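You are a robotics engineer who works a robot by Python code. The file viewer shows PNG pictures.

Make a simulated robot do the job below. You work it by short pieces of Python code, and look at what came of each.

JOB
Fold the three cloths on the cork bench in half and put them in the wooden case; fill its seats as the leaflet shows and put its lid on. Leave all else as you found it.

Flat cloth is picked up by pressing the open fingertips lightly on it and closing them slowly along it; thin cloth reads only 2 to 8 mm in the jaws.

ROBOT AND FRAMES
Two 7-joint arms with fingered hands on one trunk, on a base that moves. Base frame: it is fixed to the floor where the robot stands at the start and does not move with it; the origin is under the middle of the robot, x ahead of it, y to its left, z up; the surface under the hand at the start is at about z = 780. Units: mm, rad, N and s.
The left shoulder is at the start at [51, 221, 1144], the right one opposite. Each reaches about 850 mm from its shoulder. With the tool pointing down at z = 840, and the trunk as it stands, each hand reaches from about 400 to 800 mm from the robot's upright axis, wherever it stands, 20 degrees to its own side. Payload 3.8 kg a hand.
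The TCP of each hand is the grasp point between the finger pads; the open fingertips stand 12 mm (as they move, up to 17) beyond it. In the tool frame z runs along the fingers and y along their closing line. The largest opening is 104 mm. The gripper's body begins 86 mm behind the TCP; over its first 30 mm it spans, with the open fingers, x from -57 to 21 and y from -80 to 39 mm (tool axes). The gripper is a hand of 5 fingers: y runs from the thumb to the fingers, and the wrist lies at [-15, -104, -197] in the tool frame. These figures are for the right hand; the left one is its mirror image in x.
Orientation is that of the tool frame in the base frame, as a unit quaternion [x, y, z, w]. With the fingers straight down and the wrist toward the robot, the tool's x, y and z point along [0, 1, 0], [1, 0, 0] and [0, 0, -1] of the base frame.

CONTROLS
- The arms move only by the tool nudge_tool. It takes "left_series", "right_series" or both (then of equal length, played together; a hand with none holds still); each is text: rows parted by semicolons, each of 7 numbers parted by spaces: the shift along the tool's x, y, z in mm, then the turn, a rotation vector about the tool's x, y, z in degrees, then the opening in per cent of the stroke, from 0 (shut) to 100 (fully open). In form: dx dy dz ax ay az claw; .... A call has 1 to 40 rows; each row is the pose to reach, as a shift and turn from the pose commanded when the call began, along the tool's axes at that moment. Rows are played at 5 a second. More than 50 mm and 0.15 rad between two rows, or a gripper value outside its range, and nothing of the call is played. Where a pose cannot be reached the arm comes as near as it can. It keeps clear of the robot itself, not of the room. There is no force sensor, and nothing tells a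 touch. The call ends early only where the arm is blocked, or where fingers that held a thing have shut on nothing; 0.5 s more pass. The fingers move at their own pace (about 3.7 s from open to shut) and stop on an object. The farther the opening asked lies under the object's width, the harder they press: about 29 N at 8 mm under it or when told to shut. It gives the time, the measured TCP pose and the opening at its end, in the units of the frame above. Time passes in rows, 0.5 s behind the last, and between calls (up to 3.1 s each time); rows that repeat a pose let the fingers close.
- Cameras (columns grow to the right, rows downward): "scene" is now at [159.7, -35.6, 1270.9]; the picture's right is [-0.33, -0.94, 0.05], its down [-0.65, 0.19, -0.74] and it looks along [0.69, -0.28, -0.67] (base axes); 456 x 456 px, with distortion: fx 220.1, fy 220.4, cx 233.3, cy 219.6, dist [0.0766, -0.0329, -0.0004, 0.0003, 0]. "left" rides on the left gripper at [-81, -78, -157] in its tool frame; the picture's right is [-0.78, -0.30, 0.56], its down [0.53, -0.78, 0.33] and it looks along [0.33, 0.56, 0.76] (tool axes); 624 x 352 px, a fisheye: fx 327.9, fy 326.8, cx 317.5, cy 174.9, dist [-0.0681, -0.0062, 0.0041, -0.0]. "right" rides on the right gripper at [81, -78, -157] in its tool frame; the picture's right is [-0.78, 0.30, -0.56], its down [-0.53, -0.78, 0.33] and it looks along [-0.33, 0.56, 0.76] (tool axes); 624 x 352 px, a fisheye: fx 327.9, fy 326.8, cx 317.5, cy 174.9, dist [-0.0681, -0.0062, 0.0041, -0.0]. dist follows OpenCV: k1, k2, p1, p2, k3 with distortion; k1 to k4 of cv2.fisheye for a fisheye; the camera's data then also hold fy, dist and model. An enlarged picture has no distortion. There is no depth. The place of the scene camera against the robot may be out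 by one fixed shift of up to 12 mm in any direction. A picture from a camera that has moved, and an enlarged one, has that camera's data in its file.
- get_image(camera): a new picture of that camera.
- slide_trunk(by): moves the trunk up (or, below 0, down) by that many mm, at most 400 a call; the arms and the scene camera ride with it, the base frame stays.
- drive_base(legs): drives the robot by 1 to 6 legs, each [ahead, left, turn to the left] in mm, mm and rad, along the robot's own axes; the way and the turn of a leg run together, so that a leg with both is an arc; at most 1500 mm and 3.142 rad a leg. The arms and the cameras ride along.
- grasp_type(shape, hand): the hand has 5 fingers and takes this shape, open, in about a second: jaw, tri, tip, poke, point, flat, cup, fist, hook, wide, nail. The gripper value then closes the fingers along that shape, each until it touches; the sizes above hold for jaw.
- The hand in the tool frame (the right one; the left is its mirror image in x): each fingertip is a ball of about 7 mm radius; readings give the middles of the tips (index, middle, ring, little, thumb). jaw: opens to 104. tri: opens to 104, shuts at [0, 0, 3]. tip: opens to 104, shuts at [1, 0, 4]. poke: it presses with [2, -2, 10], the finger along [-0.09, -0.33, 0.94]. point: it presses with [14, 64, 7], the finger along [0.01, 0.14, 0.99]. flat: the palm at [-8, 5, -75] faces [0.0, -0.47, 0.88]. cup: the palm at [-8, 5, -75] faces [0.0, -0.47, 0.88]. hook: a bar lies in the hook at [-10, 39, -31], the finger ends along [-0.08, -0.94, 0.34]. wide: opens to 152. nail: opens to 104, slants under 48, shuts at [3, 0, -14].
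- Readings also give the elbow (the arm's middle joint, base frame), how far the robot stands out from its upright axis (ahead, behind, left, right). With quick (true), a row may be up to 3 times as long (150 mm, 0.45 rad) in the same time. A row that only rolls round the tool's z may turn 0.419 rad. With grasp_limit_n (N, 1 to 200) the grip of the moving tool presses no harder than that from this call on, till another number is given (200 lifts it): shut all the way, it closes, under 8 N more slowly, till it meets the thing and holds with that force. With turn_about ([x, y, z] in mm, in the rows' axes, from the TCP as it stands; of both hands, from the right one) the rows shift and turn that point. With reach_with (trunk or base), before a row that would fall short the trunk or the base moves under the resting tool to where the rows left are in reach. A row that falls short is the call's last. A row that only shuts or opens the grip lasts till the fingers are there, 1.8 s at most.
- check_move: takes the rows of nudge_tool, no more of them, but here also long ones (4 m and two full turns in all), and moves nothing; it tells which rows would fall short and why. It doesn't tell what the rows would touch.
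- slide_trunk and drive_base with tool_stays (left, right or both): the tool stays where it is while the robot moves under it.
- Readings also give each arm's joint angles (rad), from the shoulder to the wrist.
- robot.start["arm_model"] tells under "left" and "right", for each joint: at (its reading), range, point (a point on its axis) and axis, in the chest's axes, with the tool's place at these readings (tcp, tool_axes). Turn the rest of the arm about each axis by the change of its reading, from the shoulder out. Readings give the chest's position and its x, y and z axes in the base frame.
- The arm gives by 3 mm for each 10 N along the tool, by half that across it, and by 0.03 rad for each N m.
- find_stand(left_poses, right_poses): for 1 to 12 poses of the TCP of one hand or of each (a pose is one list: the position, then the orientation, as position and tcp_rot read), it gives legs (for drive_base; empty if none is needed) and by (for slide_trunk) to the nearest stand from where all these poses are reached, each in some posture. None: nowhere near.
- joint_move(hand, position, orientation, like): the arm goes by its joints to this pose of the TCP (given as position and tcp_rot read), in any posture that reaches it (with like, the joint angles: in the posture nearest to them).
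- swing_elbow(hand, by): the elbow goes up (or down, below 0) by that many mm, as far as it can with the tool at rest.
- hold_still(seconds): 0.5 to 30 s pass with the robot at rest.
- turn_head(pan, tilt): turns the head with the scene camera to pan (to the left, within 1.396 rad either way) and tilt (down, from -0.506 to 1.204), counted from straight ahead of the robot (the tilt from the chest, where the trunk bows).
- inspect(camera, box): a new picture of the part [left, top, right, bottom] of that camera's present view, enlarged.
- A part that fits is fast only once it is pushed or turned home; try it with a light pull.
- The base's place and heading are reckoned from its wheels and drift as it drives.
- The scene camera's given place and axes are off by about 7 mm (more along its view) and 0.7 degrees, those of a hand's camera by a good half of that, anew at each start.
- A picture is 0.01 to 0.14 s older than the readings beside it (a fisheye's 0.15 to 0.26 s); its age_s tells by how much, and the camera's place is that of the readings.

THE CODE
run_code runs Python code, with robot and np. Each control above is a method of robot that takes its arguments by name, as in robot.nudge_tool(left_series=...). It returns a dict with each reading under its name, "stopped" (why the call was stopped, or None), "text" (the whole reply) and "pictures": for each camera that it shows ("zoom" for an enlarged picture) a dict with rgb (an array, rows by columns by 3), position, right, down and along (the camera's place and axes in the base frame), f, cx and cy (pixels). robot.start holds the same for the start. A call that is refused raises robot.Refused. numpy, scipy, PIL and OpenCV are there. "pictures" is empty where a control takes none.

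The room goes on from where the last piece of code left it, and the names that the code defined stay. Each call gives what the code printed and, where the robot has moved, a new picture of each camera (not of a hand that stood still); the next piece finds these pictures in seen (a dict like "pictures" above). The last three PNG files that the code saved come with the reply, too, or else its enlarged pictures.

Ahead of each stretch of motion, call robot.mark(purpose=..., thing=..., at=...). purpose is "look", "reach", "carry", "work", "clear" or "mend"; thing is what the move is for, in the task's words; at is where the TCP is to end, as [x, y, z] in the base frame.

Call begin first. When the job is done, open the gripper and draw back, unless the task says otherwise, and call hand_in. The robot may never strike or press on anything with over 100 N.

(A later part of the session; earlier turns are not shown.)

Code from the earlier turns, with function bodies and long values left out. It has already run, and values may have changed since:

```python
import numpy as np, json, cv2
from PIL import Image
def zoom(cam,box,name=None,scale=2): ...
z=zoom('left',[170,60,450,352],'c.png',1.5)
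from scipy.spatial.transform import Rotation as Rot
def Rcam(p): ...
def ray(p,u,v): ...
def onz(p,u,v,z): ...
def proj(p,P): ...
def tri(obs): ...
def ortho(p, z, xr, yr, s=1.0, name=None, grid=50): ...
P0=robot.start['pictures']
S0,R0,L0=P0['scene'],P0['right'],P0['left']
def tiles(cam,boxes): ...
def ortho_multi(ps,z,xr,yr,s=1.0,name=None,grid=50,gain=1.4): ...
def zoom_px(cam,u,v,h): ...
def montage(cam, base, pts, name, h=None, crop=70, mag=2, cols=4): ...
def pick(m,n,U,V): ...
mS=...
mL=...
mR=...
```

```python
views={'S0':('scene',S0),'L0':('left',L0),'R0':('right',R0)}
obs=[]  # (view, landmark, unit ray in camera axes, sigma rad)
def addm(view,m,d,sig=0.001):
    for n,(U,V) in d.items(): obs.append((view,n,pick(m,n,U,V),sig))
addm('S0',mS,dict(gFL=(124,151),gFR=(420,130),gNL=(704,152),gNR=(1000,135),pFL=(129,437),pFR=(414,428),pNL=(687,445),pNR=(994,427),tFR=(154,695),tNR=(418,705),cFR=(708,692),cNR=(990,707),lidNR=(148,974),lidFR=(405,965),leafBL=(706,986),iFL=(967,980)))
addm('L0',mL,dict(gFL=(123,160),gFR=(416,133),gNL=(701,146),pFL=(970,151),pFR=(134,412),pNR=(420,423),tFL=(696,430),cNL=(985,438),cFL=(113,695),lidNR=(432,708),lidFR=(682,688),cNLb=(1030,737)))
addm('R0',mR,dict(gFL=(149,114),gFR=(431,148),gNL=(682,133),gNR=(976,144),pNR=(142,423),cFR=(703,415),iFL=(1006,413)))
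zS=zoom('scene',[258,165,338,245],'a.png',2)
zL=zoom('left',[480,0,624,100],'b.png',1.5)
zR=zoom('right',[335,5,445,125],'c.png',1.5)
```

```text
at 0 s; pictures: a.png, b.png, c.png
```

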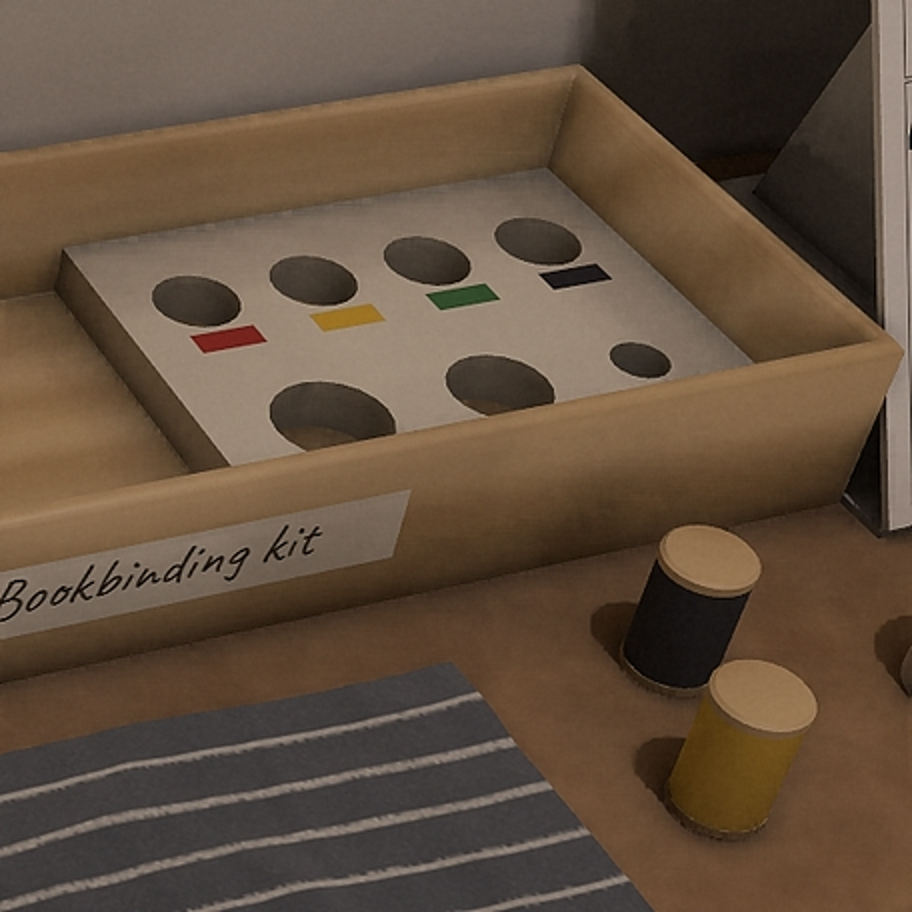

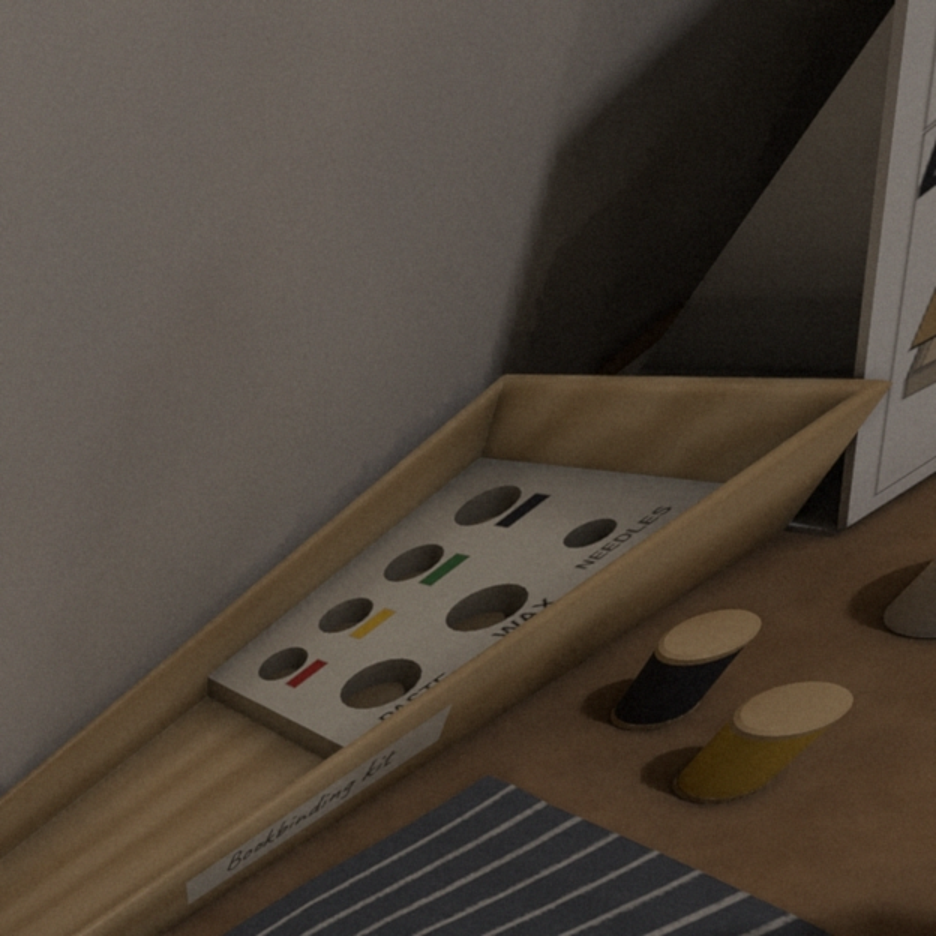

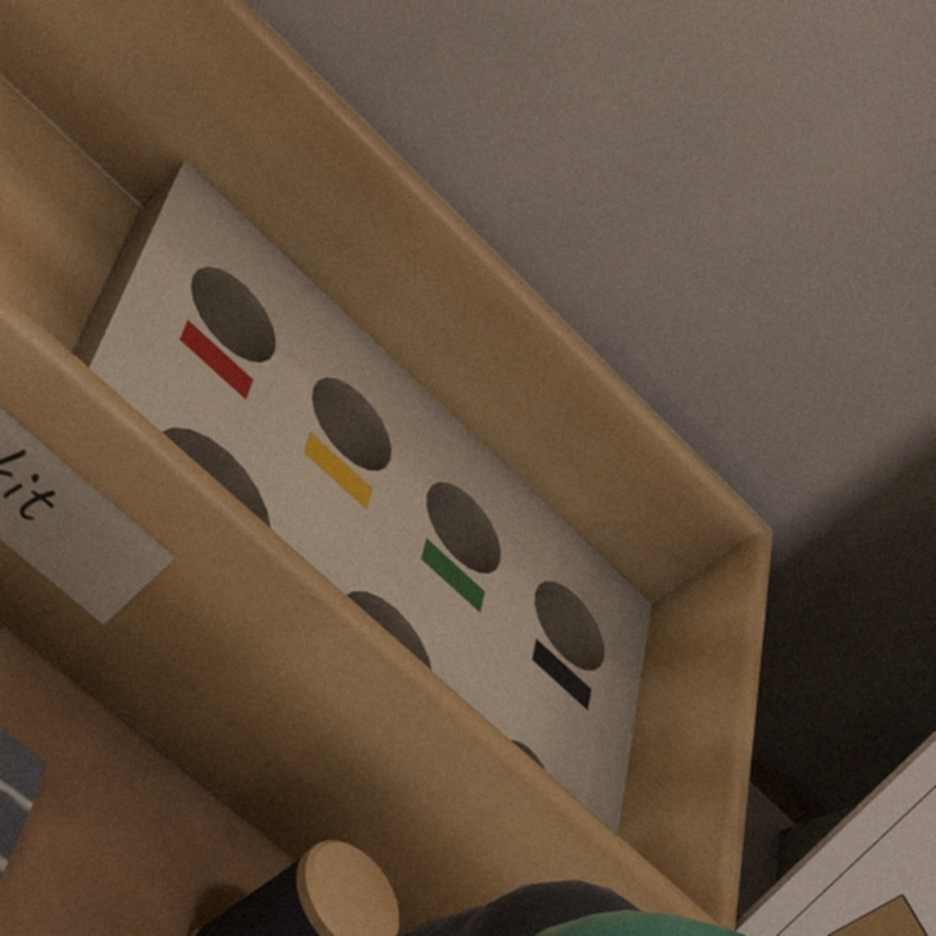

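```python
from scipy.optimize import least_squares
def addz(view,zp,sc,d,sig=0.001):
    base=views[view][1]
    for n,(U,V) in d.items():
        o,dd=ray(zp,(U+.5)/sc-.5,(V+.5)/sc-.5); obs.append((view,n,Rcam(base).T@dd,sig))
addz('S0',zS,2,dict(hR=(197,301),hY=(313,280),hG=(427,260),hK=(538,241),hN=(640,360),hP=(333,419),hW=(500,386),iFR=(549,168),iFLb=(55,291),labTR=(411,490),labBR=(394,556),sK=(711,558),sY=(764,694),cNRb=(842,497)))
addz('L0',zL,1.5,dict(hR=(283,663),hY=(345,615),hG=(414,563),hK=(488,505),hN=(590,533),hP=(381,684),hW=(487,607),iFR=(484,457),iFL=(208,677),iFLb=(209,696),labTR=(452,707),labBR=(441,739),sK=(710,635),sY=(795,709),cNR=(890,381),cFR=(504,374),leafBL=(847,526),cNRb=(787,526)))
addz('R0',zR,1.5,dict(hR=(233,314),hY=(351,424),hG=(463,527),hK=(569,625),iFR=(651,604),iFLb=(141,207),labTR=(175,558),labBR=(106,624),sK=(351,892)))
groups={'cloth':['gFL','gFR','gNL','gNR','pFL','pFR','pNL','pNR','tFR','tNR','tFL','tNL'],'rim':['cFR','cNR','cFL','cNL'],'ins':['hR','hY','hG','hK','hN','hP','hW','iFL','iFR'],'lid':['lidNR','lidFR','lidNL','lidFL'],'tab':['cNLb','cNRb'],'sp':['sK','sY','sR','sG']}
zinit=dict(cloth=782,rim=835,ins=805,lid=792,tab=780,sp=818)
stand={}   # view -> stand index (base drift)
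LM={};CAL={};VC={};SD={}
def solve(verbose=True,zt=(780,4)):
    global LM,CAL,VC,GZ,SD
    names=sorted({o[1] for o in obs}); gof={n:g for g,l in groups.items() for n in l}
    cnt={n:len({o[0] for o in obs if o[1]==n}) for n in names}
    names=[n for n in names if cnt[n]>1 or n in gof]
    O=[o for o in obs if o[1] in names]
    vs=sorted({o[0] for o in O}); cams=['scene','left','right']; gs=list(groups)
    sts=sorted({stand.get(v,0) for v in vs}-{0})
    X0=[]
    for n in names:
        if n in LM: X0.append(LM[n]); continue
        o=[o for o in O if o[1]==n][0]; p=views[o[0]][1]; d=Rcam(p)@o[2]; z0=zinit.get(gof.get(n),800)
        X0.append(p['position']+d*(z0-p['position'][2])/d[2])
    x0=np.concatenate([np.ravel(X0),np.zeros(18),np.zeros(6*len(vs)),[zinit[g] for g in gs],np.zeros(3*len(sts))])
    nL=3*len(names)
    ni=np.array([names.index(o[1]) for o in O]); vi=np.array([vs.index(o[0]) for o in O]); D=np.array([o[2] for o in O]); sg=np.array([o[3] for o in O])
    gi=[(i,gs.index(gof[n])) for i,n in enumerate(names) if n in gof]
    def unpack(x):
        a=nL+18+6*len(vs)
        return x[:nL].reshape(-1,3),x[nL:nL+18].reshape(3,6),x[nL+18:a].reshape(-1,6),x[a:a+len(gs)],x[a+len(gs):].reshape(-1,3)
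    def f(x,parts=False):
        X,C,V,G,S=unpack(x); Rs=[];ts=[]
        for j,v in enumerate(vs):
            cam,p=views[v]; c=C[cams.index(cam)]; R=Rcam(p)
            t=p['position']+R@c[:3]+V[j,:3]; R=Rot.from_rotvec(V[j,3:]/1000).as_matrix()@R@Rot.from_rotvec(c[3:]/1000).as_matrix()
            s=stand.get(v,0)
            if s:
                q=S[sts.index(s)]; Q=Rot.from_rotvec([0,0,q[2]/1000]).as_matrix(); t=Q@t+[q[0],q[1],0]; R=Q@R
            Rs.append(R);ts.append(t)
        Rs=np.array(Rs);ts=np.array(ts)
        e=np.einsum('nji,nj->ni',Rs[vi],X[ni]-ts[vi]); dist=np.linalg.norm(e,axis=1); e=e/dist[:,None]
        r=(e-D)/sg[:,None]
        if parts: return np.linalg.norm(e-D,axis=1)*dist
        rn=np.linalg.norm(r,axis=1); r=r/np.sqrt(np.sqrt(1+(rn/2.5)**2))[:,None]
        pr=[C[0,:3]/9,C[0,3:]/10,C[1:,:3].ravel()/3.5,C[1:,3:].ravel()/6]
        for j,v in enumerate(vs):
            k=(0.7,1.0) if views[v][0]=='scene' else (1.5,3.0)
            pr+=[V[j,:3]/k[0],V[j,3:]/k[1]]
        pr.append(np.array([(X[i,2]-G[g])/(0.8 if gs[g]=='cloth' else 0.3) for i,g in gi]))
        pr.append((G-[zinit[g] for g in gs])/100)
        pr.append([(G[gs.index('tab')]-zt[0])/zt[1],(G[gs.index('cloth')]-G[gs.index('tab')]-2.5)/1.0])
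        pr.append((S/[20,20,30]).ravel())
        return np.concatenate([r.ravel()]+pr)
    s=least_squares(f,x0,method='lm')
    X,C,V,G,S=unpack(s.x); LM=dict(zip(names,X)); CAL=dict(zip(cams,C)); VC=dict(zip(vs,V)); GZ=dict(zip(gs,G)); SD=dict(zip(sts,S))
    if verbose:
        np.set_printoptions(precision=1,suppress=True,linewidth=160)
        res=f(s.x,True); print('cost',round(2*s.cost,1),'n',len(O),'rms mm',np.sqrt((res**2).mean()).round(2))
        print('worst',[(O[i][0],O[i][1],round(res[i],1)) for i in np.argsort(-res)[:6]])
        print(CAL);print(VC);print({g:round(v,1) for g,v in GZ.items()},SD)
        print({n:v.round(1).tolist() for n,v in LM.items()})
def corr(cam,p,view=None):
    c=CAL[cam]; R=Rcam(p); t=p['position']+R@c[:3]; R=R@Rot.from_rotvec(c[3:]/1000).as_matrix()
    if view: 
        t=t+VC[view][:3]; R=Rot.from_rotvec(VC[view][3:]/1000).as_matrix()@R
    q=dict(p); q.update(position=t,right=R[:,0],down=R[:,1],along=R[:,2]); return q
solve()
```

```text
cost 34.0 n 76 rms mm 0.37
worst [('S0', 'cNR', np.float64(1.5)), ('L0', 'labTR', np.float64(1.0)), ('R0', 'iFR', np.float64(0.9)), ('L0', 'iFR', np.float64(0.8)), ('S0', 'pFR', np.float64(0.6)), ('S0', 'cNRb', np.float64(0.6))]
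{'scene': array([  1. , -12.6,   2.5,   5.3, -13.1,  -5. ]), 'left': array([ 1.3,  0.5,  1.6, -7.1, -0.8,  1.7]), 'right': array([ 0. ,  0.1, -2.6,  2.8,  3.2,  9.2])}
{'L0': array([ 0. , -0. , -0.4,  0.9,  1.4,  0.7]), 'R0': array([-0.3,  0.1,  0.4,  0.8, -1.7, -1.6]), 'S0': array([ 0.1, -0. ,  0. ,  0. , -0.1,  0.1])}
{'cloth': np.float64(780.8), 'rim': np.float64(841.8), 'ins': np.float64(804.6), 'lid': np.float64(787.3), 'tab': np.float64(778.7), 'sp': np.float64(824.3)} {}
{'cFL': [814.3, -101.4, 841.8], 'cFR': [820.0, -601.1, 841.9], 'cNL': [638.4, -102.4, 841.8], 'cNLb': [640.3, -102.0, 778.7], 'cNR': [642.9, -601.2, 841.8], 'cNRb': [645.8, -607.8, 778.7], 'gFL': [609.9, -188.2, 780.5], 'gFR': [611.4, -439.9, 780.6], 'gNL': [358.2, -186.8, 780.7], 'gNR': [358.0, -438.5, 780.9], 'hG': [770.6, -520.1, 804.7], 'hK': [771.3, -564.5, 804.7], 'hN': [701.0, -558.7, 804.6], 'hP': [699.5, -444.2, 804.7], 'hR': [770.5, -432.0, 804.6], 'hW': [700.6, -505.8, 804.7], 'hY': [770.9, -476.1, 804.6], 'iFL': [810.7, -401.8, 804.6], 'iFLb': [810.2, -401.2, 787.1], 'iFR': [811.3, -594.4, 804.7], 'labBR': [639.8, -433.0, 799.9], 'labTR': [640.1, -432.5, 824.5], 'leafBL': [623.3, -606.7, 783.3], 'lidFR': [829.0, -64.9, 787.3], 'lidNR': [649.5, -67.2, 787.3], 'pFL': [608.7, 92.9, 780.7], 'pFR': [610.0, -158.2, 781.1], 'pNL': [356.6, 94.4, 780.8], 'pNR': [356.5, -156.4, 781.3], 'sK': [590.4, -500.9, 824.3], 'sY': [537.2, -480.6, 824.3], 'tFL': [607.2, 374.6, 780.8], 'tFR': [607.0, 123.5, 780.8], 'tNR': [355.6, 126.1, 780.8]}
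at 0 s; pictures: none, as the robot has not moved
```

```python
from scipy.spatial.transform import Slerp
RD=Rot.from_matrix(np.array([[0,1,0],[1,0,0],[0,0,-1.]]))
def ori(yaw=0,pitch=0,roll=0):
    # yaw about base z (deg, + to the left); pitch + : fingers point away from robot; roll about base x
    return Rot.from_euler('z',yaw,degrees=True)*Rot.from_euler('y',-pitch,degrees=True)*Rot.from_euler('x',roll,degrees=True)*RD
ST=dict(robot.start)
CMD={h:[np.array(ST[h+'_position'],float),Rot.from_quat(ST[h+'_tcp_rot']),100.0] for h in('left','right')}
def upd(r):
    for k,v in r.items():
        if k not in('pictures',): ST[k]=v
def resync(hs=('left','right')):
    for h in hs: CMD[h][0]=np.array(ST[h+'_position'],float); CMD[h][1]=Rot.from_quat(ST[h+'_tcp_rot'])
def rows_of(h,poses):
    p0,R0_,g=CMD[h]; out=[]
    for p,R,g in poses:
        d=R0_.inv().apply(np.array(p,float)-p0); a=(R0_.inv()*R).as_rotvec(degrees=True)
        out.append(' '.join('%.2f'%x for x in [*d,*a,min(100,max(0,g))]))
    return '; '.join(out)
def show():
    for h in('left','right'):
        e=(Rot.from_quat(ST[h+'_tcp_rot'])*CMD[h][1].inv()).as_rotvec(degrees=True)
        print(h,ST[h+'_position'],'err',(np.array(ST[h+'_position'])-CMD[h][0]).round(1),'rot err',e.round(1),'gap',ST[h+'_finger_gap'],'elbow',ST[h+'_elbow'])
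    print('t',ST['clock'],'base',ST['robot x, y, heading'],'chest',ST['chest position'],'stopped',ST['stopped'])
def play(left=None,right=None,check=False,**kw):
    a={}
    if left: a['left_series']=rows_of('left',left)
    if right: a['right_series']=rows_of('right',right)
    if check:
        r=robot.check_move(**a); print(r['text']); return r
    r=robot.nudge_tool(**a,**kw); upd(r)
    for h,ps in(('left',left),('right',right)):
        if ps: CMD[h]=[np.array(ps[-1][0],float),ps[-1][1],ps[-1][2]]
    if r['stopped']:
        print('STOPPED',r['text']); resync([h for h,ps in(('left',left),('right',right)) if ps])
    show(); return r
def pose(p,R): return [float(x) for x in p]+[float(x) for x in R.as_quat()]
for xx,zz in((770,810),(770,840),(660,920)):
  for pitch in(0,15):
    r=robot.find_stand(left_poses=[pose([xx,-175,zz],ori(-15,pitch))],right_poses=[pose([xx,-365,zz],ori(15,pitch))]); print(xx,zz,pitch,r['text'])
for yaw in (0,10,15,20,25):
    print('yaw',yaw)
    play(left=[([483,-32+95,900],ori(-yaw),50),([483,-32+95,795],ori(-yaw),50)],right=[([483,-32-95,900],ori(yaw),50),([483,-32-95,795],ori(yaw),50)],check=True)
```

```text
770 810 0 legs: [[150.0, -150.0, 0.0]]
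by: -100.0
770 810 15 legs: [[75.0, -75.0, 0.0]]
by: -200.0
770 840 0 legs: [[150.0, -150.0, 0.0]]
by: -100.0
770 840 15 legs: [[150.0, -150.0, 0.0]]
by: 0.0
660 920 0 legs: [[75.0, -75.0, 0.0]]
by: -100.0
660 920 15 legs: [[75.0, -75.0, 0.0]]
by: 0.0
yaw 0
every row is in reach
left fingertips at the last pose, as now bent (base frame): [[541.0, 57.0, 793.0], [542.0, 74.0, 792.0], [543.0, 91.0, 796.0], [540.0, 106.0, 815.0], [424.0, 63.0, 794.0]]
right fingertips at the last pose, as now bent (base frame): [[541.0, -121.0, 792.0], [542.0, -138.0, 791.0], [542.0, -155.0, 795.0], [540.0, -170.0, 814.0], [424.0, -127.0, 793.0]]
yaw 10
every row is in reach
left fingertips at the last pose, as now bent (base frame): [[539.0, 47.0, 793.0], [543.0, 64.0, 792.0], [547.0, 81.0, 796.0], [546.0, 96.0, 815.0], [425.0, 74.0, 794.0]]
right fingertips at the last pose, as now bent (base frame): [[539.0, -111.0, 792.0], [543.0, -128.0, 791.0], [546.0, -144.0, 795.0], [546.0, -160.0, 814.0], [425.0, -137.0, 793.0]]
yaw 15
every row is in reach
left fingertips at the last pose, as now bent (base frame): [[537.0, 43.0, 793.0], [543.0, 59.0, 792.0], [548.0, 75.0, 796.0], [549.0, 90.0, 815.0], [426.0, 79.0, 794.0]]
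right fingertips at the last pose, as now bent (base frame): [[537.0, -106.0, 792.0], [542.0, -122.0, 791.0], [547.0, -139.0, 795.0], [549.0, -154.0, 814.0], [426.0, -142.0, 793.0]]
yaw 20
every row is in reach
left fingertips at the last pose, as now bent (base frame): [[535.0, 38.0, 793.0], [542.0, 54.0, 792.0], [549.0, 69.0, 796.0], [551.0, 84.0, 815.0], [427.0, 84.0, 794.0]]
right fingertips at the last pose, as now bent (base frame): [[535.0, -102.0, 792.0], [542.0, -117.0, 791.0], [548.0, -133.0, 795.0], [551.0, -148.0, 814.0], [427.0, -147.0, 793.0]]
yaw 25
every row is in reach
left fingertips at the last pose, as now bent (base frame): [[533.0, 34.0, 793.0], [541.0, 48.0, 792.0], [549.0, 63.0, 796.0], [553.0, 78.0, 815.0], [429.0, 88.0, 794.0]]
right fingertips at the last pose, as now bent (base frame): [[533.0, -97.0, 792.0], [541.0, -112.0, 791.0], [548.0, -128.0, 795.0], [552.0, -142.0, 814.0], [429.0, -152.0, 793.0]]
at 0 s; pictures: scene
```

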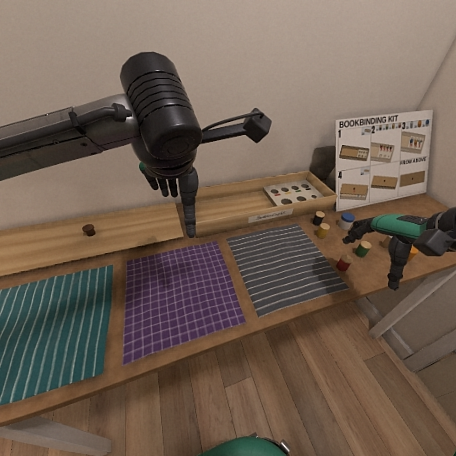

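```python
Sc=corr('scene',S0,'S0')
zp=zoom('scene',[120,60,290,245],None); zc=corr('scene',zp,'S0')
im=np.ascontiguousarray(np.clip(cv2.resize(zp['rgb'],None,fx=2,fy=2,interpolation=cv2.INTER_CUBIC)*1.5,0,255).astype(np.uint8))
pL,RL=CMD['left'][:2]
for t in ST['left_fingertips']+[[-81,-78,-157],[15,-104,-197]]:
    uv=proj(zc,pL+RL.apply(t))[0]*2+.5; cv2.circle(im,(int(uv[0]),int(uv[1])),4,(255,0,0),-1)
Image.fromarray(im).save('a.png')
robot.mark(purpose='look',thing='cloths, lid and the room under the bench',at=ST['left_position'])
r=robot.turn_head(pan=0.2,tilt=0.85); upd(r); print(r['text'])
S1=robot.get_image(camera='scene')['pictures']['scene']
Image.fromarray(S1['rgb']).resize((912,912),Image.BICUBIC).save('b.png')
```

```text
clock: 1.4
left_position: [492.0, -68.1, 1018.3]
left_tcp_rot: [0.709, 0.705, -0.002, 0.001]
left_finger_gap: 103.7
left_shape: jaw
left_fingertips: [[-6.0, 57.2, 3.1], [11.3, 58.5, 4.1], [27.9, 59.7, 0.4], [43.1, 57.4, -18.7], [0.4, -59.6, 1.7]]
left_joint angles: [1.719, 0.258, -1.372, 1.772, 0.965, -1.689, 1.408]
left_elbow: [340.9, 268.0, 1151.0]
right_position: [348.7, -410.8, 916.7]
right_tcp_rot: [0.708, 0.706, -0.004, -0.002]
right_finger_gap: 103.7
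right_shape: jaw
right_fingertips: [[5.9, 57.6, 3.0], [-10.0, 58.9, 3.8], [-28.6, 58.4, -0.7], [-42.5, 57.0, -19.6], [0.8, -58.6, 2.3]]
right_joint angles: [0.44, 2.421, -0.866, 2.395, 1.372, -0.154, 0.714]
right_elbow: [10.1, -431.1, 1345.0]
trunk travel left (down, up): [-223.0, 234.0]
robot x, y, heading: [-4.3, 0.2, -0.0]
stands out: [570.0, 320.0, 330.0, 500.0]
chest position: [11.9, -0.1, 1149.6]
chest axes: [[0.9896, 0.0001, -0.144], [-0.0001, 1.0, 0.0001], [0.144, -0.0001, 0.9896]]
head pan, tilt: [0.201, 0.85]
at 1 s; pictures: scene, a.png, b.png
```

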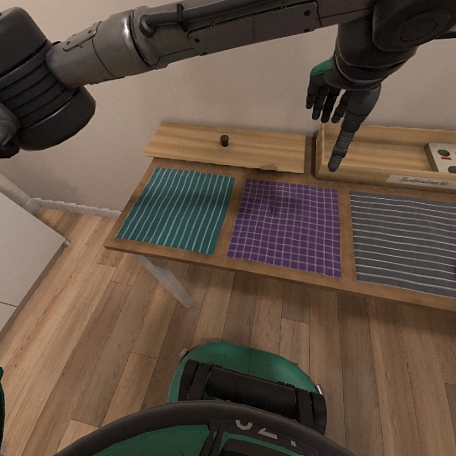

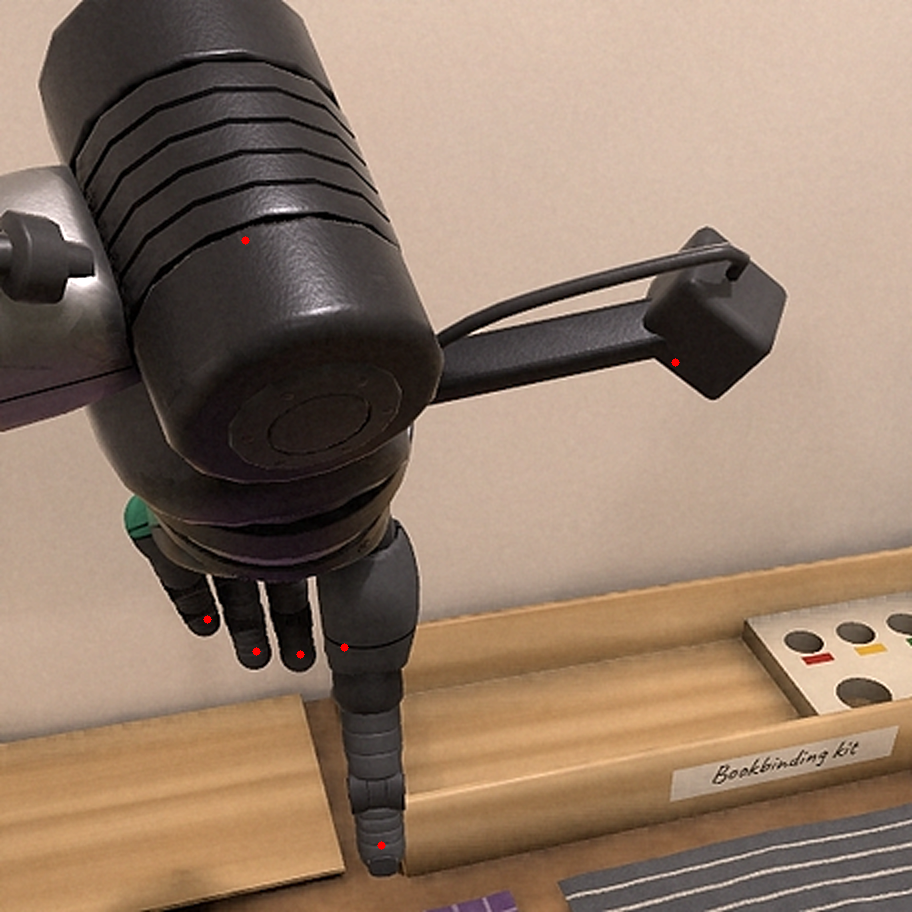

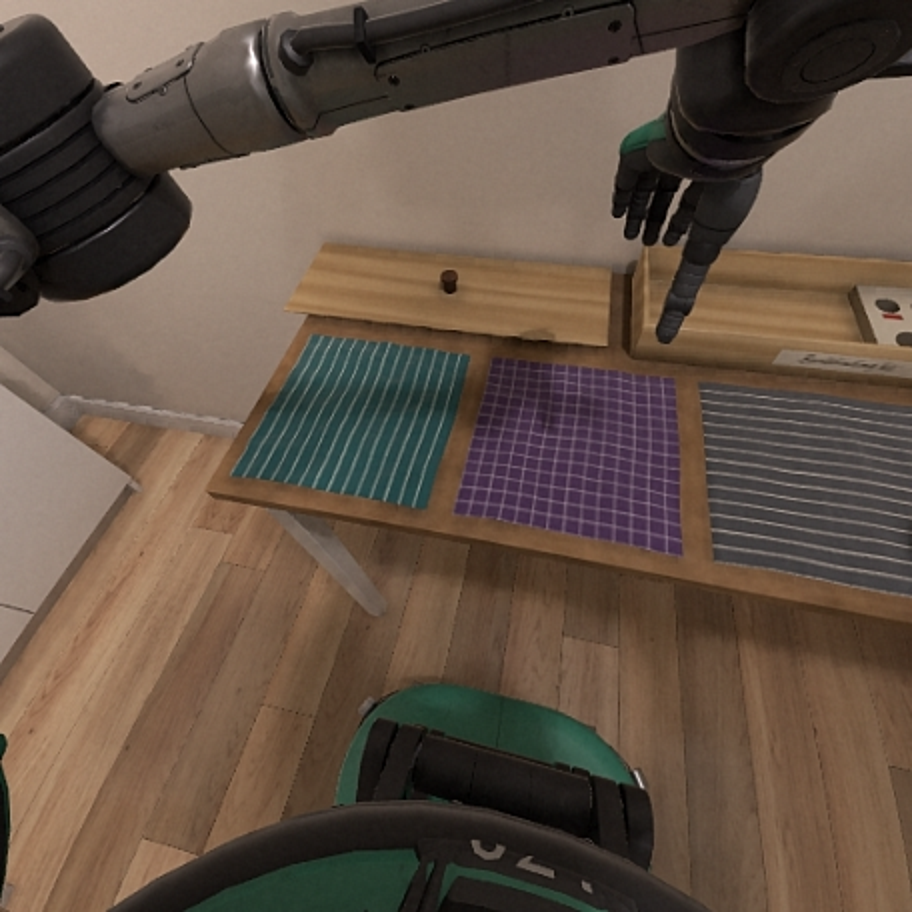

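```python
def auto_montage(view,names,fname,extra={},**kw):
    cam,p=views[view]; pc=corr(cam,p); pts={}
    for n in names:
        P=LM[n] if n in LM else extra[n]
        s=stand.get(view,0)
        uv=proj(pc,P)[0]; pts[n]=tuple(uv)
    return montage(cam,p,pts,fname,**kw)
views['S1']=('scene',S1)
ex=dict(tNL=[356,377,781],lidNL=[649,435,787],lidFL=[829,435,787],knob=[739,184,815])
m1=auto_montage('S1',['tFL','tFR','tNL','tNR','pFL','pFR','pNL','pNR','gFL','gNL','lidNL','lidFL','lidNR','lidFR','knob','cNL','cNLb','iFL','hR','iFLb'],'a.png',ex)
def chk(base,L=None,R=None):
    b=np.array([base[0]-ST['robot x, y, heading'][0],base[1]-ST['robot x, y, heading'][1],0])
    a={}
    if L: a['left_series']=rows_of('left',[(np.array(p)-b,o,50) for p,o in L])
    if R: a['right_series']=rows_of('right',[(np.array(p)-b,o,50) for p,o in R])
    t=robot.check_move(**a)['text']
    return ' | '.join(l for l in t.split('\n') if 'fingertips' not in l)[:420]
def two(x,y,z,pitch=0,s=95,yaw=15): return ([x,y+s,z],ori(-yaw,pitch)),([x,y-s,z],ori(yaw,pitch))
def chk2(base,lst):
    T=[two(*a) for a in lst]; return chk(base,[t[0] for t in T],[t[1] for t in T])
print('teal',chk2((-4,0),[(481,250,860),(481,250,790),(481,250,980)]))
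for b in((90,-200),(120,-200),(150,-200),(120,-160)):
    print(b,'purple',chk2(b,[(483,-32,900),(483,-32,790),(483,-32,980)]))
    print(b,'grey',chk2(b,[(483,-313,900),(483,-313,790),(483,-313,980)]))
    print(b,'case',chk2(b,[(660,-265,970),(700,-265,900),(775,-265,805),(775,-265,900)]))
```

```text
teal right hand would fall short: row 1 (row 1: joint 4 at its end (1 is at the shoulder); short by 487.0 mm and 0.209 rad; the last pose is in reach with the trunk moved by 50.0 mm; with reach_with the robot looks for a place from which the rows are in reach)
(90, -200) purple right hand would fall short: row 1, 2, 3 (row 1: joint 4 at its end (1 is at the shoulder); short by 424.0 mm and 0.227 rad; another posture of the arm reaches the last pose; with reach_with the robot looks for a place from which the rows are in reach)
(90, -200) grey right hand would fall short: row 1, 3 (row 1: joint 4 at its end (1 is at the shoulder); short by 104.0 mm and 0.122 rad; the last pose is in reach with the trunk moved by 50.0 mm; with reach_with the robot looks for a place from which the rows are in reach)
(90, -200) case every row is in reach
(120, -200) purple left hand would fall short: row 1, 2, 3 (row 1: joint 4 at its end (1 is at the shoulder); short by 114.0 mm and 0.07 rad; the last pose is in reach with the trunk moved by 100.0 mm; with reach_with the robot looks for a place from which the rows are in reach) | right hand would fall short: row 1, 2, 3 (row 1: joint 4 at its end (1 is at the shoulder); short by 429.0 mm and 0.227 rad; another posture of the arm reach
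(120, -200) grey right hand would fall short: row 1, 2, 3 (row 1: joint 4 at its end (1 is at the shoulder); short by 138.0 mm and 0.175 rad; the last pose is in reach with the trunk moved by 100.0 mm; with reach_with the robot looks for a place from which the rows are in reach)
(120, -200) case every row is in reach
(150, -200) purple left hand would fall short: row 1, 2, 3 (row 1: joint 4 at its end (1 is at the shoulder); short by 156.0 mm and 0.087 rad; the last pose is in reach with the trunk moved by -150.0 mm; with reach_with the robot looks for a place from which the rows are in reach) | right hand would fall short: row 1, 2, 3 (row 1: joint 4 at its end (1 is at the shoulder); short by 434.0 mm and 0.227 rad; another posture of the arm rea
(150, -200) grey right hand would fall short: row 1, 2, 3 (row 1: joint 4 at its end (1 is at the shoulder); short by 152.0 mm and 0.192 rad; the last pose is in reach with the trunk moved by 150.0 mm; with reach_with the robot looks for a place from which the rows are in reach)
(150, -200) case every row is in reach
(120, -160) purple left hand would fall short: row 1, 2, 3 (row 1: joint 4 at its end (1 is at the shoulder); short by 96.0 mm and 0.07 rad; the last pose is in reach with the trunk moved by 100.0 mm; with reach_with the robot looks for a place from which the rows are in reach) | right hand would fall short: row 1, 2, 3 (row 1: joint 4 at its end (1 is at the shoulder); short by 389.0 mm and 0.227 rad; another posture of the arm reache
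(120, -160) grey right hand would fall short: row 1, 2, 3 (row 1: joint 4 at its end (1 is at the shoulder); short by 92.0 mm and 0.157 rad; the last pose is in reach with the trunk moved by 100.0 mm; with reach_with the robot looks for a place from which the rows are in reach)
(120, -160) case every row is in reach
at 1 s; pictures: scene, a.png
```

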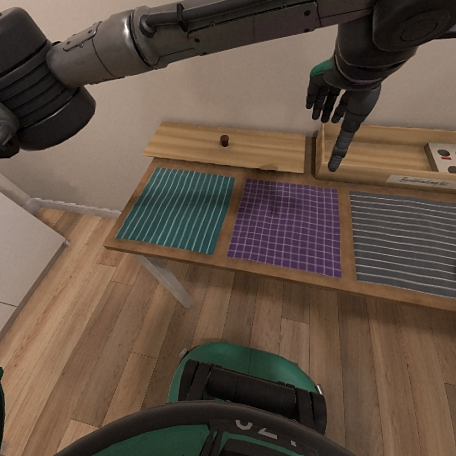

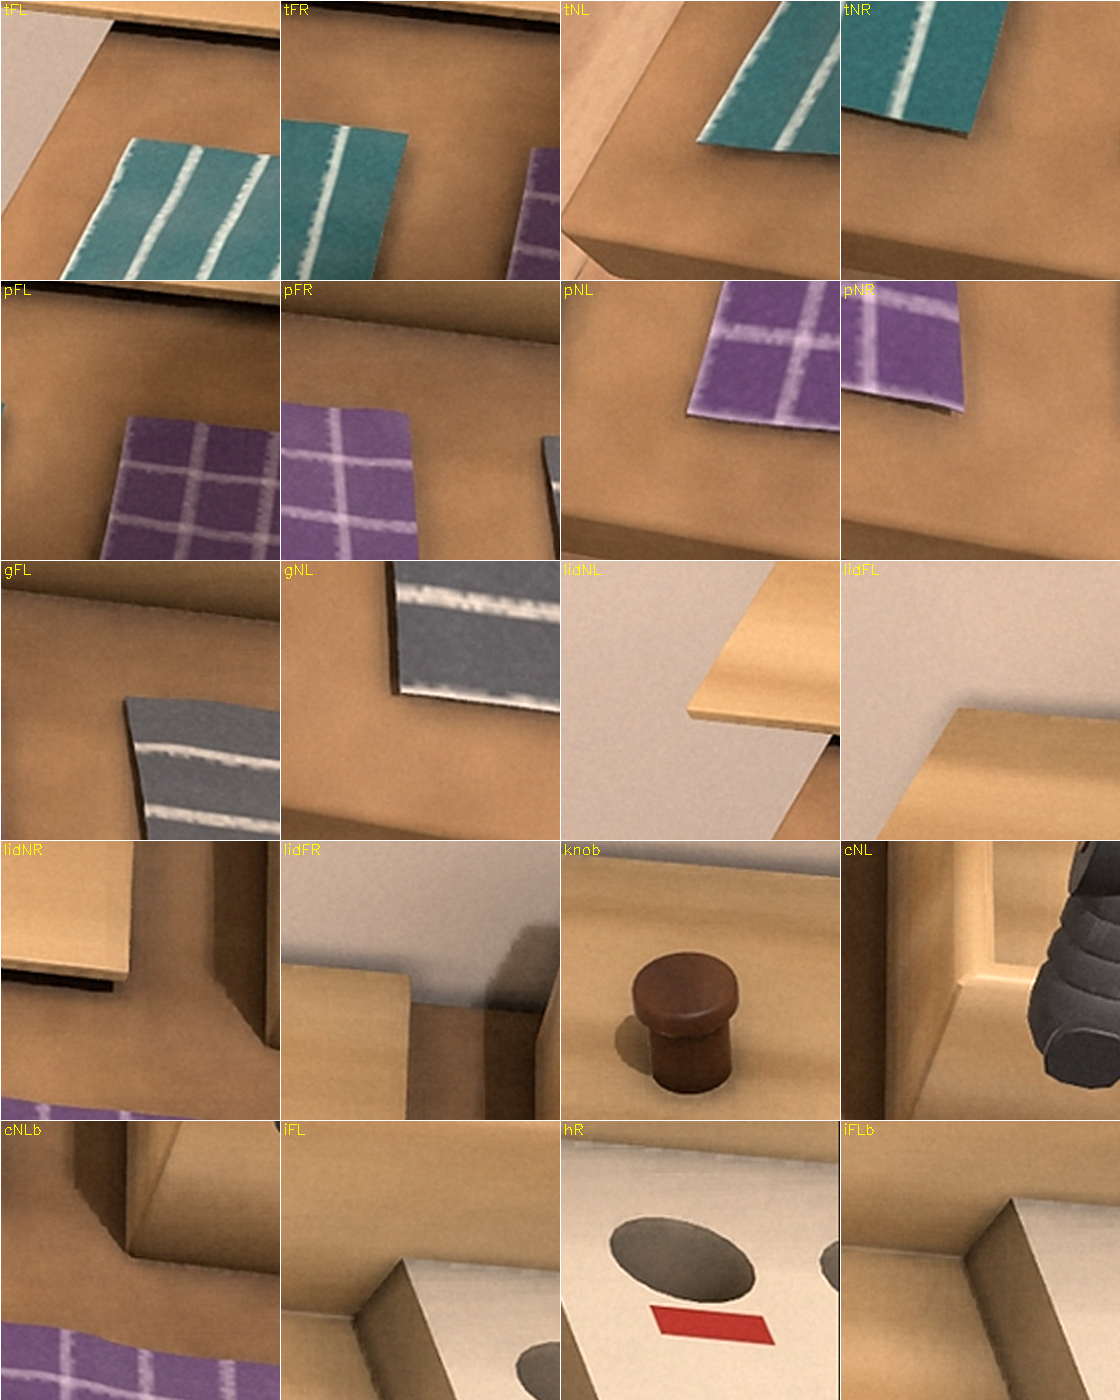

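```python
addm('S1',m1,dict(tFL=(132,138),tFR=(408,134),tNL=(697,142),tNR=(969,132),pFL=(127,416),pFR=(409,413),pNL=(686,413),pNR=(965,410),gFL=(126,697),gNL=(400,693),lidNL=(687,711),lidFL=(958,708),lidNR=(128,973),lidFR=(410,974),cNL=(960,986),cNLb=(130,1255),iFL=(402,1259),hR=(682,1260),iFLb=(966,1256)))
solve()
from scipy.interpolate import CubicSpline, PchipInterpolator
def path(way,n=None,vmax=42,amax=0.12,ease=True):
    """way: dict hand -> list of (p,R,g) key poses (same count); smooth spline from the commanded pose, eased at both ends"""
    hs=list(way); K={h:[tuple(CMD[h])]+list(way[h]) for h in hs}; m=len(K[hs[0]])
    seg=[max(max(np.linalg.norm(np.array(K[h][i+1][0],float)-K[h][i][0])/vmax,(K[h][i+1][1]*K[h][i][1].inv()).magnitude()/amax) for h in hs)+1e-3 for i in range(m-1)]
    s=np.concatenate([[0],np.cumsum(seg)])
    F={}
    for h in hs:
        R0_=K[h][0][1]
        F[h]=PchipInterpolator(s,np.array([[*k[0],*(k[1]*R0_.inv()).as_rotvec(),k[2]] for k in K[h]],float))
    N=n or max(2,int(np.ceil(s[-1]*1.15+2)))
    while True:
        t=np.arange(N+1)/N
        if ease:
            a=min(0.35,3.0/N); v=np.minimum(1,np.minimum((np.arange(N)+.5)/N,1-(np.arange(N)+.5)/N)/a+0.1); t=np.concatenate([[0],np.cumsum(v)])/v.sum()
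        out={};ok=True
        for h in hs:
            Y=F[h](t*s[-1]); Rr=[Rot.from_rotvec(y[3:6])*K[h][0][1] for y in Y]
            if np.linalg.norm(np.diff(Y[:,:3],axis=0),axis=1).max()>49 or max((Rr[i+1]*Rr[i].inv()).magnitude() for i in range(N))>0.145: ok=False
            out[h]=[(Y[i,:3],Rr[i],float(Y[i,6])) for i in range(1,N+1)]
        if ok: return out
        N+=1
def go(left=None,right=None,n=None,vmax=42,check=False,hold=0,**kw):
    w={}
    if left: w['left']=left
    if right: w['right']=right
    o=path(w,n,vmax)
    for h in o: o[h]+= [o[h][-1]]*hold
    if check: print('rows',len(list(o.values())[0]))
    return play(check=check,**o,**kw)
tc=np.mean([LM[k] for k in('tFL','tFR','tNL','tNR')],0); print(tc)
WL=[([495,150,950],ori(-8),80),([tc[0],tc[1]+95,830],ori(-15),55)]
WR=[([465,-170,905],ori(8),80),([tc[0],tc[1]-95,830],ori(15),55)]
go(WL,WR,check=True)
```

```text
cost 45.0 n 95 rms mm 0.37
worst [('S0', 'cNR', np.float64(1.1)), ('L0', 'labTR', np.float64(1.1)), ('S1', 'cNL', np.float64(1.0)), ('R0', 'cFR', np.float64(0.9)), ('R0', 'iFR', np.float64(0.7)), ('L0', 'iFR', np.float64(0.7))]
{'scene': array([ -0.4, -12.8,  -0.4,   3.3, -12.9,  -2.8]), 'left': array([ 0.2,  1.3,  1.6, -7.1, -1.3,  3.1]), 'right': array([-0.9,  0.6, -3.2,  1.5,  2.2, 10.9])}
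{'L0': array([-0. ,  0.2, -0.3,  1.2,  1.5,  0.5]), 'R0': array([-0.5,  0.3,  0.3,  1.2, -1.5, -2.1]), 'S0': array([ 0.2,  0. ,  0.1,  0.2, -0.2,  0.3]), 'S1': array([-0.1, -0.1,  0. , -0.2,  0.1, -0.1])}
{'cloth': np.float64(779.0), 'rim': np.float64(837.7), 'ins': np.float64(801.5), 'lid': np.float64(786.1), 'tab': np.float64(777.0), 'sp': np.float64(821.7)} {}
{'cFL': [819.5, -99.3, 837.7], 'cFR': [823.7, -604.3, 837.7], 'cNL': [640.9, -100.0, 837.6], 'cNLb': [641.2, -100.1, 777.0], 'cNR': [644.7, -604.5, 837.6], 'cNRb': [645.4, -607.5, 777.0], 'gFL': [610.6, -186.6, 778.5], 'gFR': [611.6, -439.8, 778.3], 'gNL': [357.5, -184.8, 778.7], 'gNR': [356.7, -437.9, 779.0], 'hG': [772.6, -521.3, 801.5], 'hK': [773.0, -566.0, 801.5], 'hN': [702.3, -560.1, 801.5], 'hP': [701.1, -444.9, 801.5], 'hR': [772.5, -432.6, 801.5], 'hW': [702.1, -506.9, 801.5], 'hY': [773.0, -477.0, 801.4], 'iFL': [813.2, -402.2, 801.5], 'iFLb': [812.5, -401.5, 784.2], 'iFR': [813.2, -596.1, 801.6], 'labBR': [640.7, -433.2, 797.1], 'labTR': [641.1, -432.8, 822.0], 'leafBL': [623.9, -608.3, 780.0], 'lidFL': [824.9, 441.5, 786.1], 'lidFR': [830.6, -62.9, 786.1], 'lidNL': [644.8, 438.7, 786.1], 'lidNR': [650.4, -64.9, 786.1], 'pFL': [610.1, 96.6, 778.7], 'pFR': [610.7, -156.4, 779.4], 'pNL': [356.5, 98.6, 778.9], 'pNR': [355.9, -154.3, 779.7], 'sK': [590.8, -501.5, 821.7], 'sY': [537.4, -481.1, 821.7], 'tFL': [608.8, 379.8, 779.1], 'tFR': [609.0, 127.5, 779.0], 'tNL': [355.0, 381.2, 779.0], 'tNR': [355.7, 130.2, 779.0]}
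[482.1 254.7 779. ]
rows 19
right hand would fall short: row 13, 14, 15, 16, 17, 18, 19 (row 13: joint 1, 2 at its end (1 is at the shoulder); short by 11.0 mm and 0.0 rad; another posture of the arm reaches the last pose; with reach_with the robot looks for a place from which the rows are in reach)
left fingertips at the last pose, as now bent (base frame): [[536.0, 329.0, 828.0], [542.0, 345.0, 827.0], [547.0, 362.0, 831.0], [548.0, 377.0, 850.0], [425.0, 365.0, 829.0]]
right fingertips at the last pose, as now bent (base frame): [[536.0, 180.0, 827.0], [542.0, 164.0, 826.0], [546.0, 148.0, 830.0], [548.0, 133.0, 849.0], [425.0, 144.0, 828.0]]
at 1 s; pictures: scene
```

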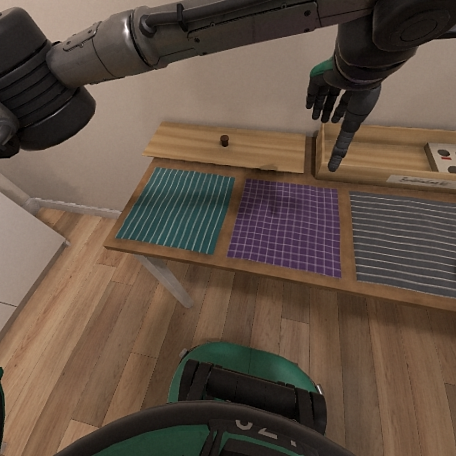

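```python
AM=robot.start['arm_model']
def chest(): return np.array(ST['chest position'],float),np.array(ST['chest axes'],float).T
def fk(h,q,ch=None):
    m=AM[h]; R=np.eye(3); t=np.zeros(3); pts=[]
    for i in range(7):
        a=np.array(m['axis'][i]); a=a/np.linalg.norm(a); p=np.array(m['point'][i])
        pts.append(R@p+t)
        Q=Rot.from_rotvec(a*(q[i]-m['at'][i])).as_matrix()
        t=R@(p-Q@p)+t; R=R@Q
    c,C=ch or chest()
    return C@(R@np.array(m['tcp'])+t)+c, Rot.from_matrix(C@R@np.array(m['tool_axes']).T), np.array(pts)@C.T+c
def ik(h,p,R,q0,ch=None,w=1.0,qn=None):
    lo,hi=np.array(AM[h]['range']).T; qn=np.array(q0 if qn is None else qn)
    def f(q):
        a,B,_=fk(h,q,ch); return np.concatenate([a-p,(B*R.inv()).as_rotvec()*300,w*(q-qn)])
    s=least_squares(f,np.clip(q0,lo+.031,hi-.031),bounds=(lo+.03,hi-.03)); return s.x,np.linalg.norm(s.fun[:6])
np.set_printoptions(precision=2,suppress=True,linewidth=160)
print(fk('right',ST['right_joint angles'])[0],fk('left',ST['left_joint angles'])[0])
qn=np.array([1.2,0.6,-1.2,1.9,1.0,-1.2,1.2])
for p in ([482,160,840],[482,160,790],[530,160,960],[482,-127,790],[482,-127,900]):
    q,e=ik('right',np.array(p,float),ori(15),qn); print(p,q,round(e,2),fk('right',q)[2][3])
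for p in ([482,350,790],[530,350,960],[482,63,790]):
    q,e=ik('left',np.array(p,float),ori(-15),qn); print('L',p,q,round(e,2),fk('left',q)[2][3])
q0=np.array(ST['right_joint angles'])
for p in ([482,160,880],[482,-127,880]):
  q1,e=ik('right',np.array(p,float),ori(15),qn)
  for t in np.linspace(0,1,9):
    a,B,P=fk('right',q0+(q1-q0)*t); print(round(t,2),a.round(),B.apply([0,0,1]),P[3].round())
```

```text
[ 348.38 -411.15  917.17] [ 491.66  -68.1  1018.69]
[482, 160, 840] [ 1.34  0.05 -1.51  1.53  0.59 -1.38  1.26] 0.0 [ 324.65 -205.15 1039.  ]
[482, 160, 790] [ 1.26  0.04 -1.55  1.46  0.5  -1.3   1.27] 0.01 [ 314.26 -201.79 1015.64]
[530, 160, 960] [ 1.57  0.   -1.37  1.41  0.81 -1.44  1.1 ] 0.01 [ 340.87 -193.49 1106.65]
[482, -127, 790] [ 1.09  0.96 -1.37  2.05  0.58 -1.05  1.  ] 0.0 [ 210.25 -443.09 1036.84]
[482, -127, 900] [ 1.25  1.   -1.23  2.18  0.84 -1.25  0.92] 0.0 [ 218.31 -451.29 1072.19]
L [482, 350, 790] [ 1.05  1.46 -1.33  1.91  1.1  -0.58  0.39] 0.01 [ 103.53  508.19 1111.89]
L [530, 350, 960] [ 1.26  1.4  -1.03  1.86  1.4  -1.04  0.21] 0.01 [ 125.5   504.45 1124.4 ]
L [482, 63, 790] [ 1.13  0.76 -1.41  2.    0.52 -1.17  1.09] 0.0 [ 246.85  401.58 1020.22]
0.0 [ 348. -411.  917.] [-0.01 -0.   -1.  ] [  10. -431. 1345.]
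0.12 [ 375. -398.  880.] [-0.01  0.12 -0.99] [  13. -482. 1273.]
0.25 [ 407. -360.  840.] [-0.04  0.23 -0.97] [  39. -510. 1195.]
0.38 [ 442. -298.  807.] [-0.08  0.31 -0.95] [  85. -512. 1123.]
0.5 [ 476. -217.  789.] [-0.14  0.33 -0.93] [ 145. -488. 1066.]
0.62 [ 500. -122.  788.] [-0.18  0.3  -0.93] [ 210. -440. 1031.]
0.75 [511. -23. 805.] [-0.19  0.23 -0.96] [ 269. -373. 1020.]
0.88 [506.  73. 837.] [-0.13  0.12 -0.98] [ 312. -292. 1031.]
1.0 [482. 160. 880.] [-0.  0. -1.] [ 332. -206. 1059.]
0.0 [ 348. -411.  917.] [-0.01 -0.   -1.  ] [  10. -431. 1345.]
0.12 [ 357. -397.  896.] [-0.02  0.05 -1.  ] [   5. -464. 1302.]
0.25 [ 370. -375.  876.] [-0.04  0.1  -0.99] [  11. -490. 1255.]
0.38 [ 388. -345.  859.] [-0.06  0.13 -0.99] [  27. -506. 1208.]
0.5 [ 407. -309.  849.] [-0.07  0.14 -0.99] [  53. -514. 1165.]
0.62 [ 428. -267.  845.] [-0.08  0.13 -0.99] [  88. -512. 1126.]
0.75 [ 449. -222.  849.] [-0.07  0.1  -0.99] [ 128. -500. 1096.]
0.88 [ 467. -175.  861.] [-0.05  0.06 -1.  ] [ 172. -480. 1076.]
1.0 [ 482. -127.  880.] [-0. -0. -1.] [ 216. -451. 1066.]
at 1 s; pictures: none, as the robot has not moved
```

```python
robot.mark(purpose='reach',thing='teal cloth',at=[482,350,900])
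go(left=[([482,350,900],ori(-15),75)])
print(ST['left_fingertips'],ST['left_joint angles'])
prof={100:[[-6.0,57.4,3.1],[11,58.7,4.0],[28,59,0],[43,57,-19],[0.5,-59,2.0]],75:ST['left_fingertips']}
robot.mark(purpose='reach',thing='teal cloth',at=[482,160,900])
q1,e=ik('right',np.array([482,160,900.]),ori(15),qn)
try:
    r=robot.joint_move(hand='right',position=[482,160,900],orientation=[float(x) for x in ori(15).as_quat()],like=[float(x) for x in q1]); upd(r)
    CMD['right'][:2]=[np.array([482,160,900.]),ori(15)]; show(); print(ST['right_joint angles'])
except robot.Refused as ex: print('refused',ex)
```

```text
left [481.7, 350.4, 900.1] err [-0.3  0.4  0.1] rot err [0.  0.  0.2] gap 79.2 elbow [81.0, 513.0, 1140.1]
right [348.9, -410.8, 916.4] err [ 0.2  0.  -0.3] rot err [0. 0. 0.] gap 103.7 elbow [9.8, -432.0, 1345.1]
t 4.6 base [-4.3, 0.2, -0.0] chest [11.8, 0.0, 1149.8] stopped None
[[-6.3, 45.9, 3.2], [11.4, 46.8, 3.6], [27.1, 47.0, 0.7], [42.6, 44.5, -13.4], [0.2, -45.9, 3.5]] [1.358, 1.567, -1.353, 2.035, 1.333, -0.82, 0.291]
left [482.0, 350.5, 900.4] err [0.  0.5 0.4] rot err [0.  0.2 0.2] gap 79.8 elbow [82.2, 513.2, 1140.0]
right [481.9, 160.2, 900.0] err [-0.1  0.2  0. ] rot err [-0.2 -0.   0.1] gap 103.7 elbow [332.1, -204.0, 1060.9]
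t 9.2 base [-4.3, 0.2, -0.0] chest [12.0, 0.2, 1149.6] stopped None
[1.41, 0.044, -1.415, 1.583, 0.66, -1.484, 1.215]
at 9 s; pictures: scene, right, left
```

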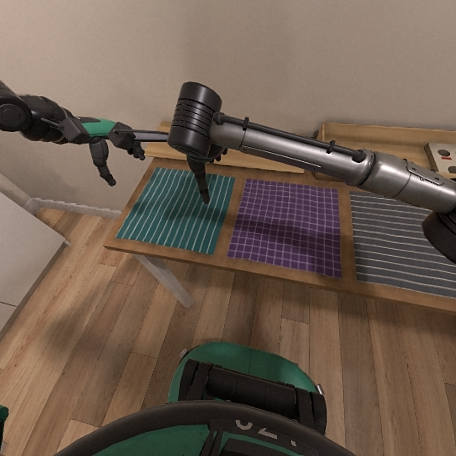

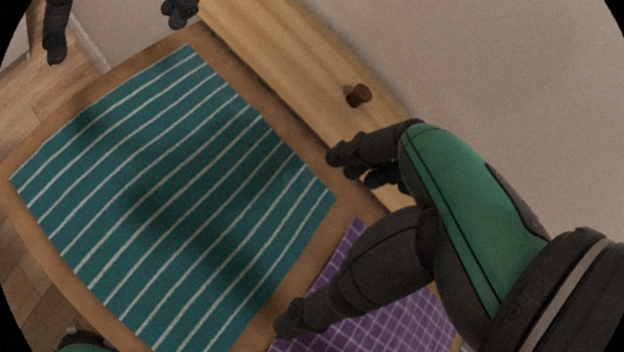

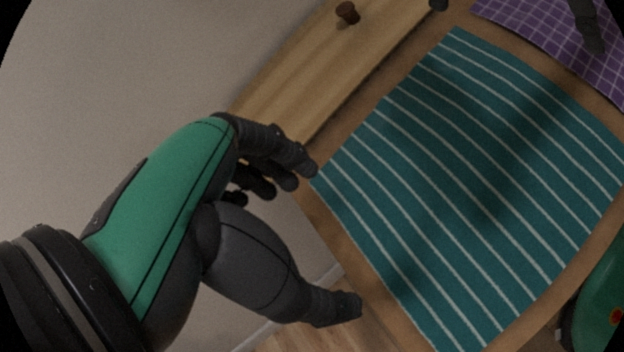

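```python
views['L2']=('left',seen['left']); views['R2']=('right',seen['right'])
prof[75]=ST['left_fingertips']
mL=auto_montage('L2',['tFL','tFR','tNR','tNL','pFL','knob'],'a.png',dict(knob=[738,188,812]),cols=3)
mR=auto_montage('R2',['tFL','tFR','tNL','pFL','lidNL','knob'],'b.png',dict(knob=[738,188,812]),cols=3)
```

```text
at 9 s; pictures: a.png, b.png
```

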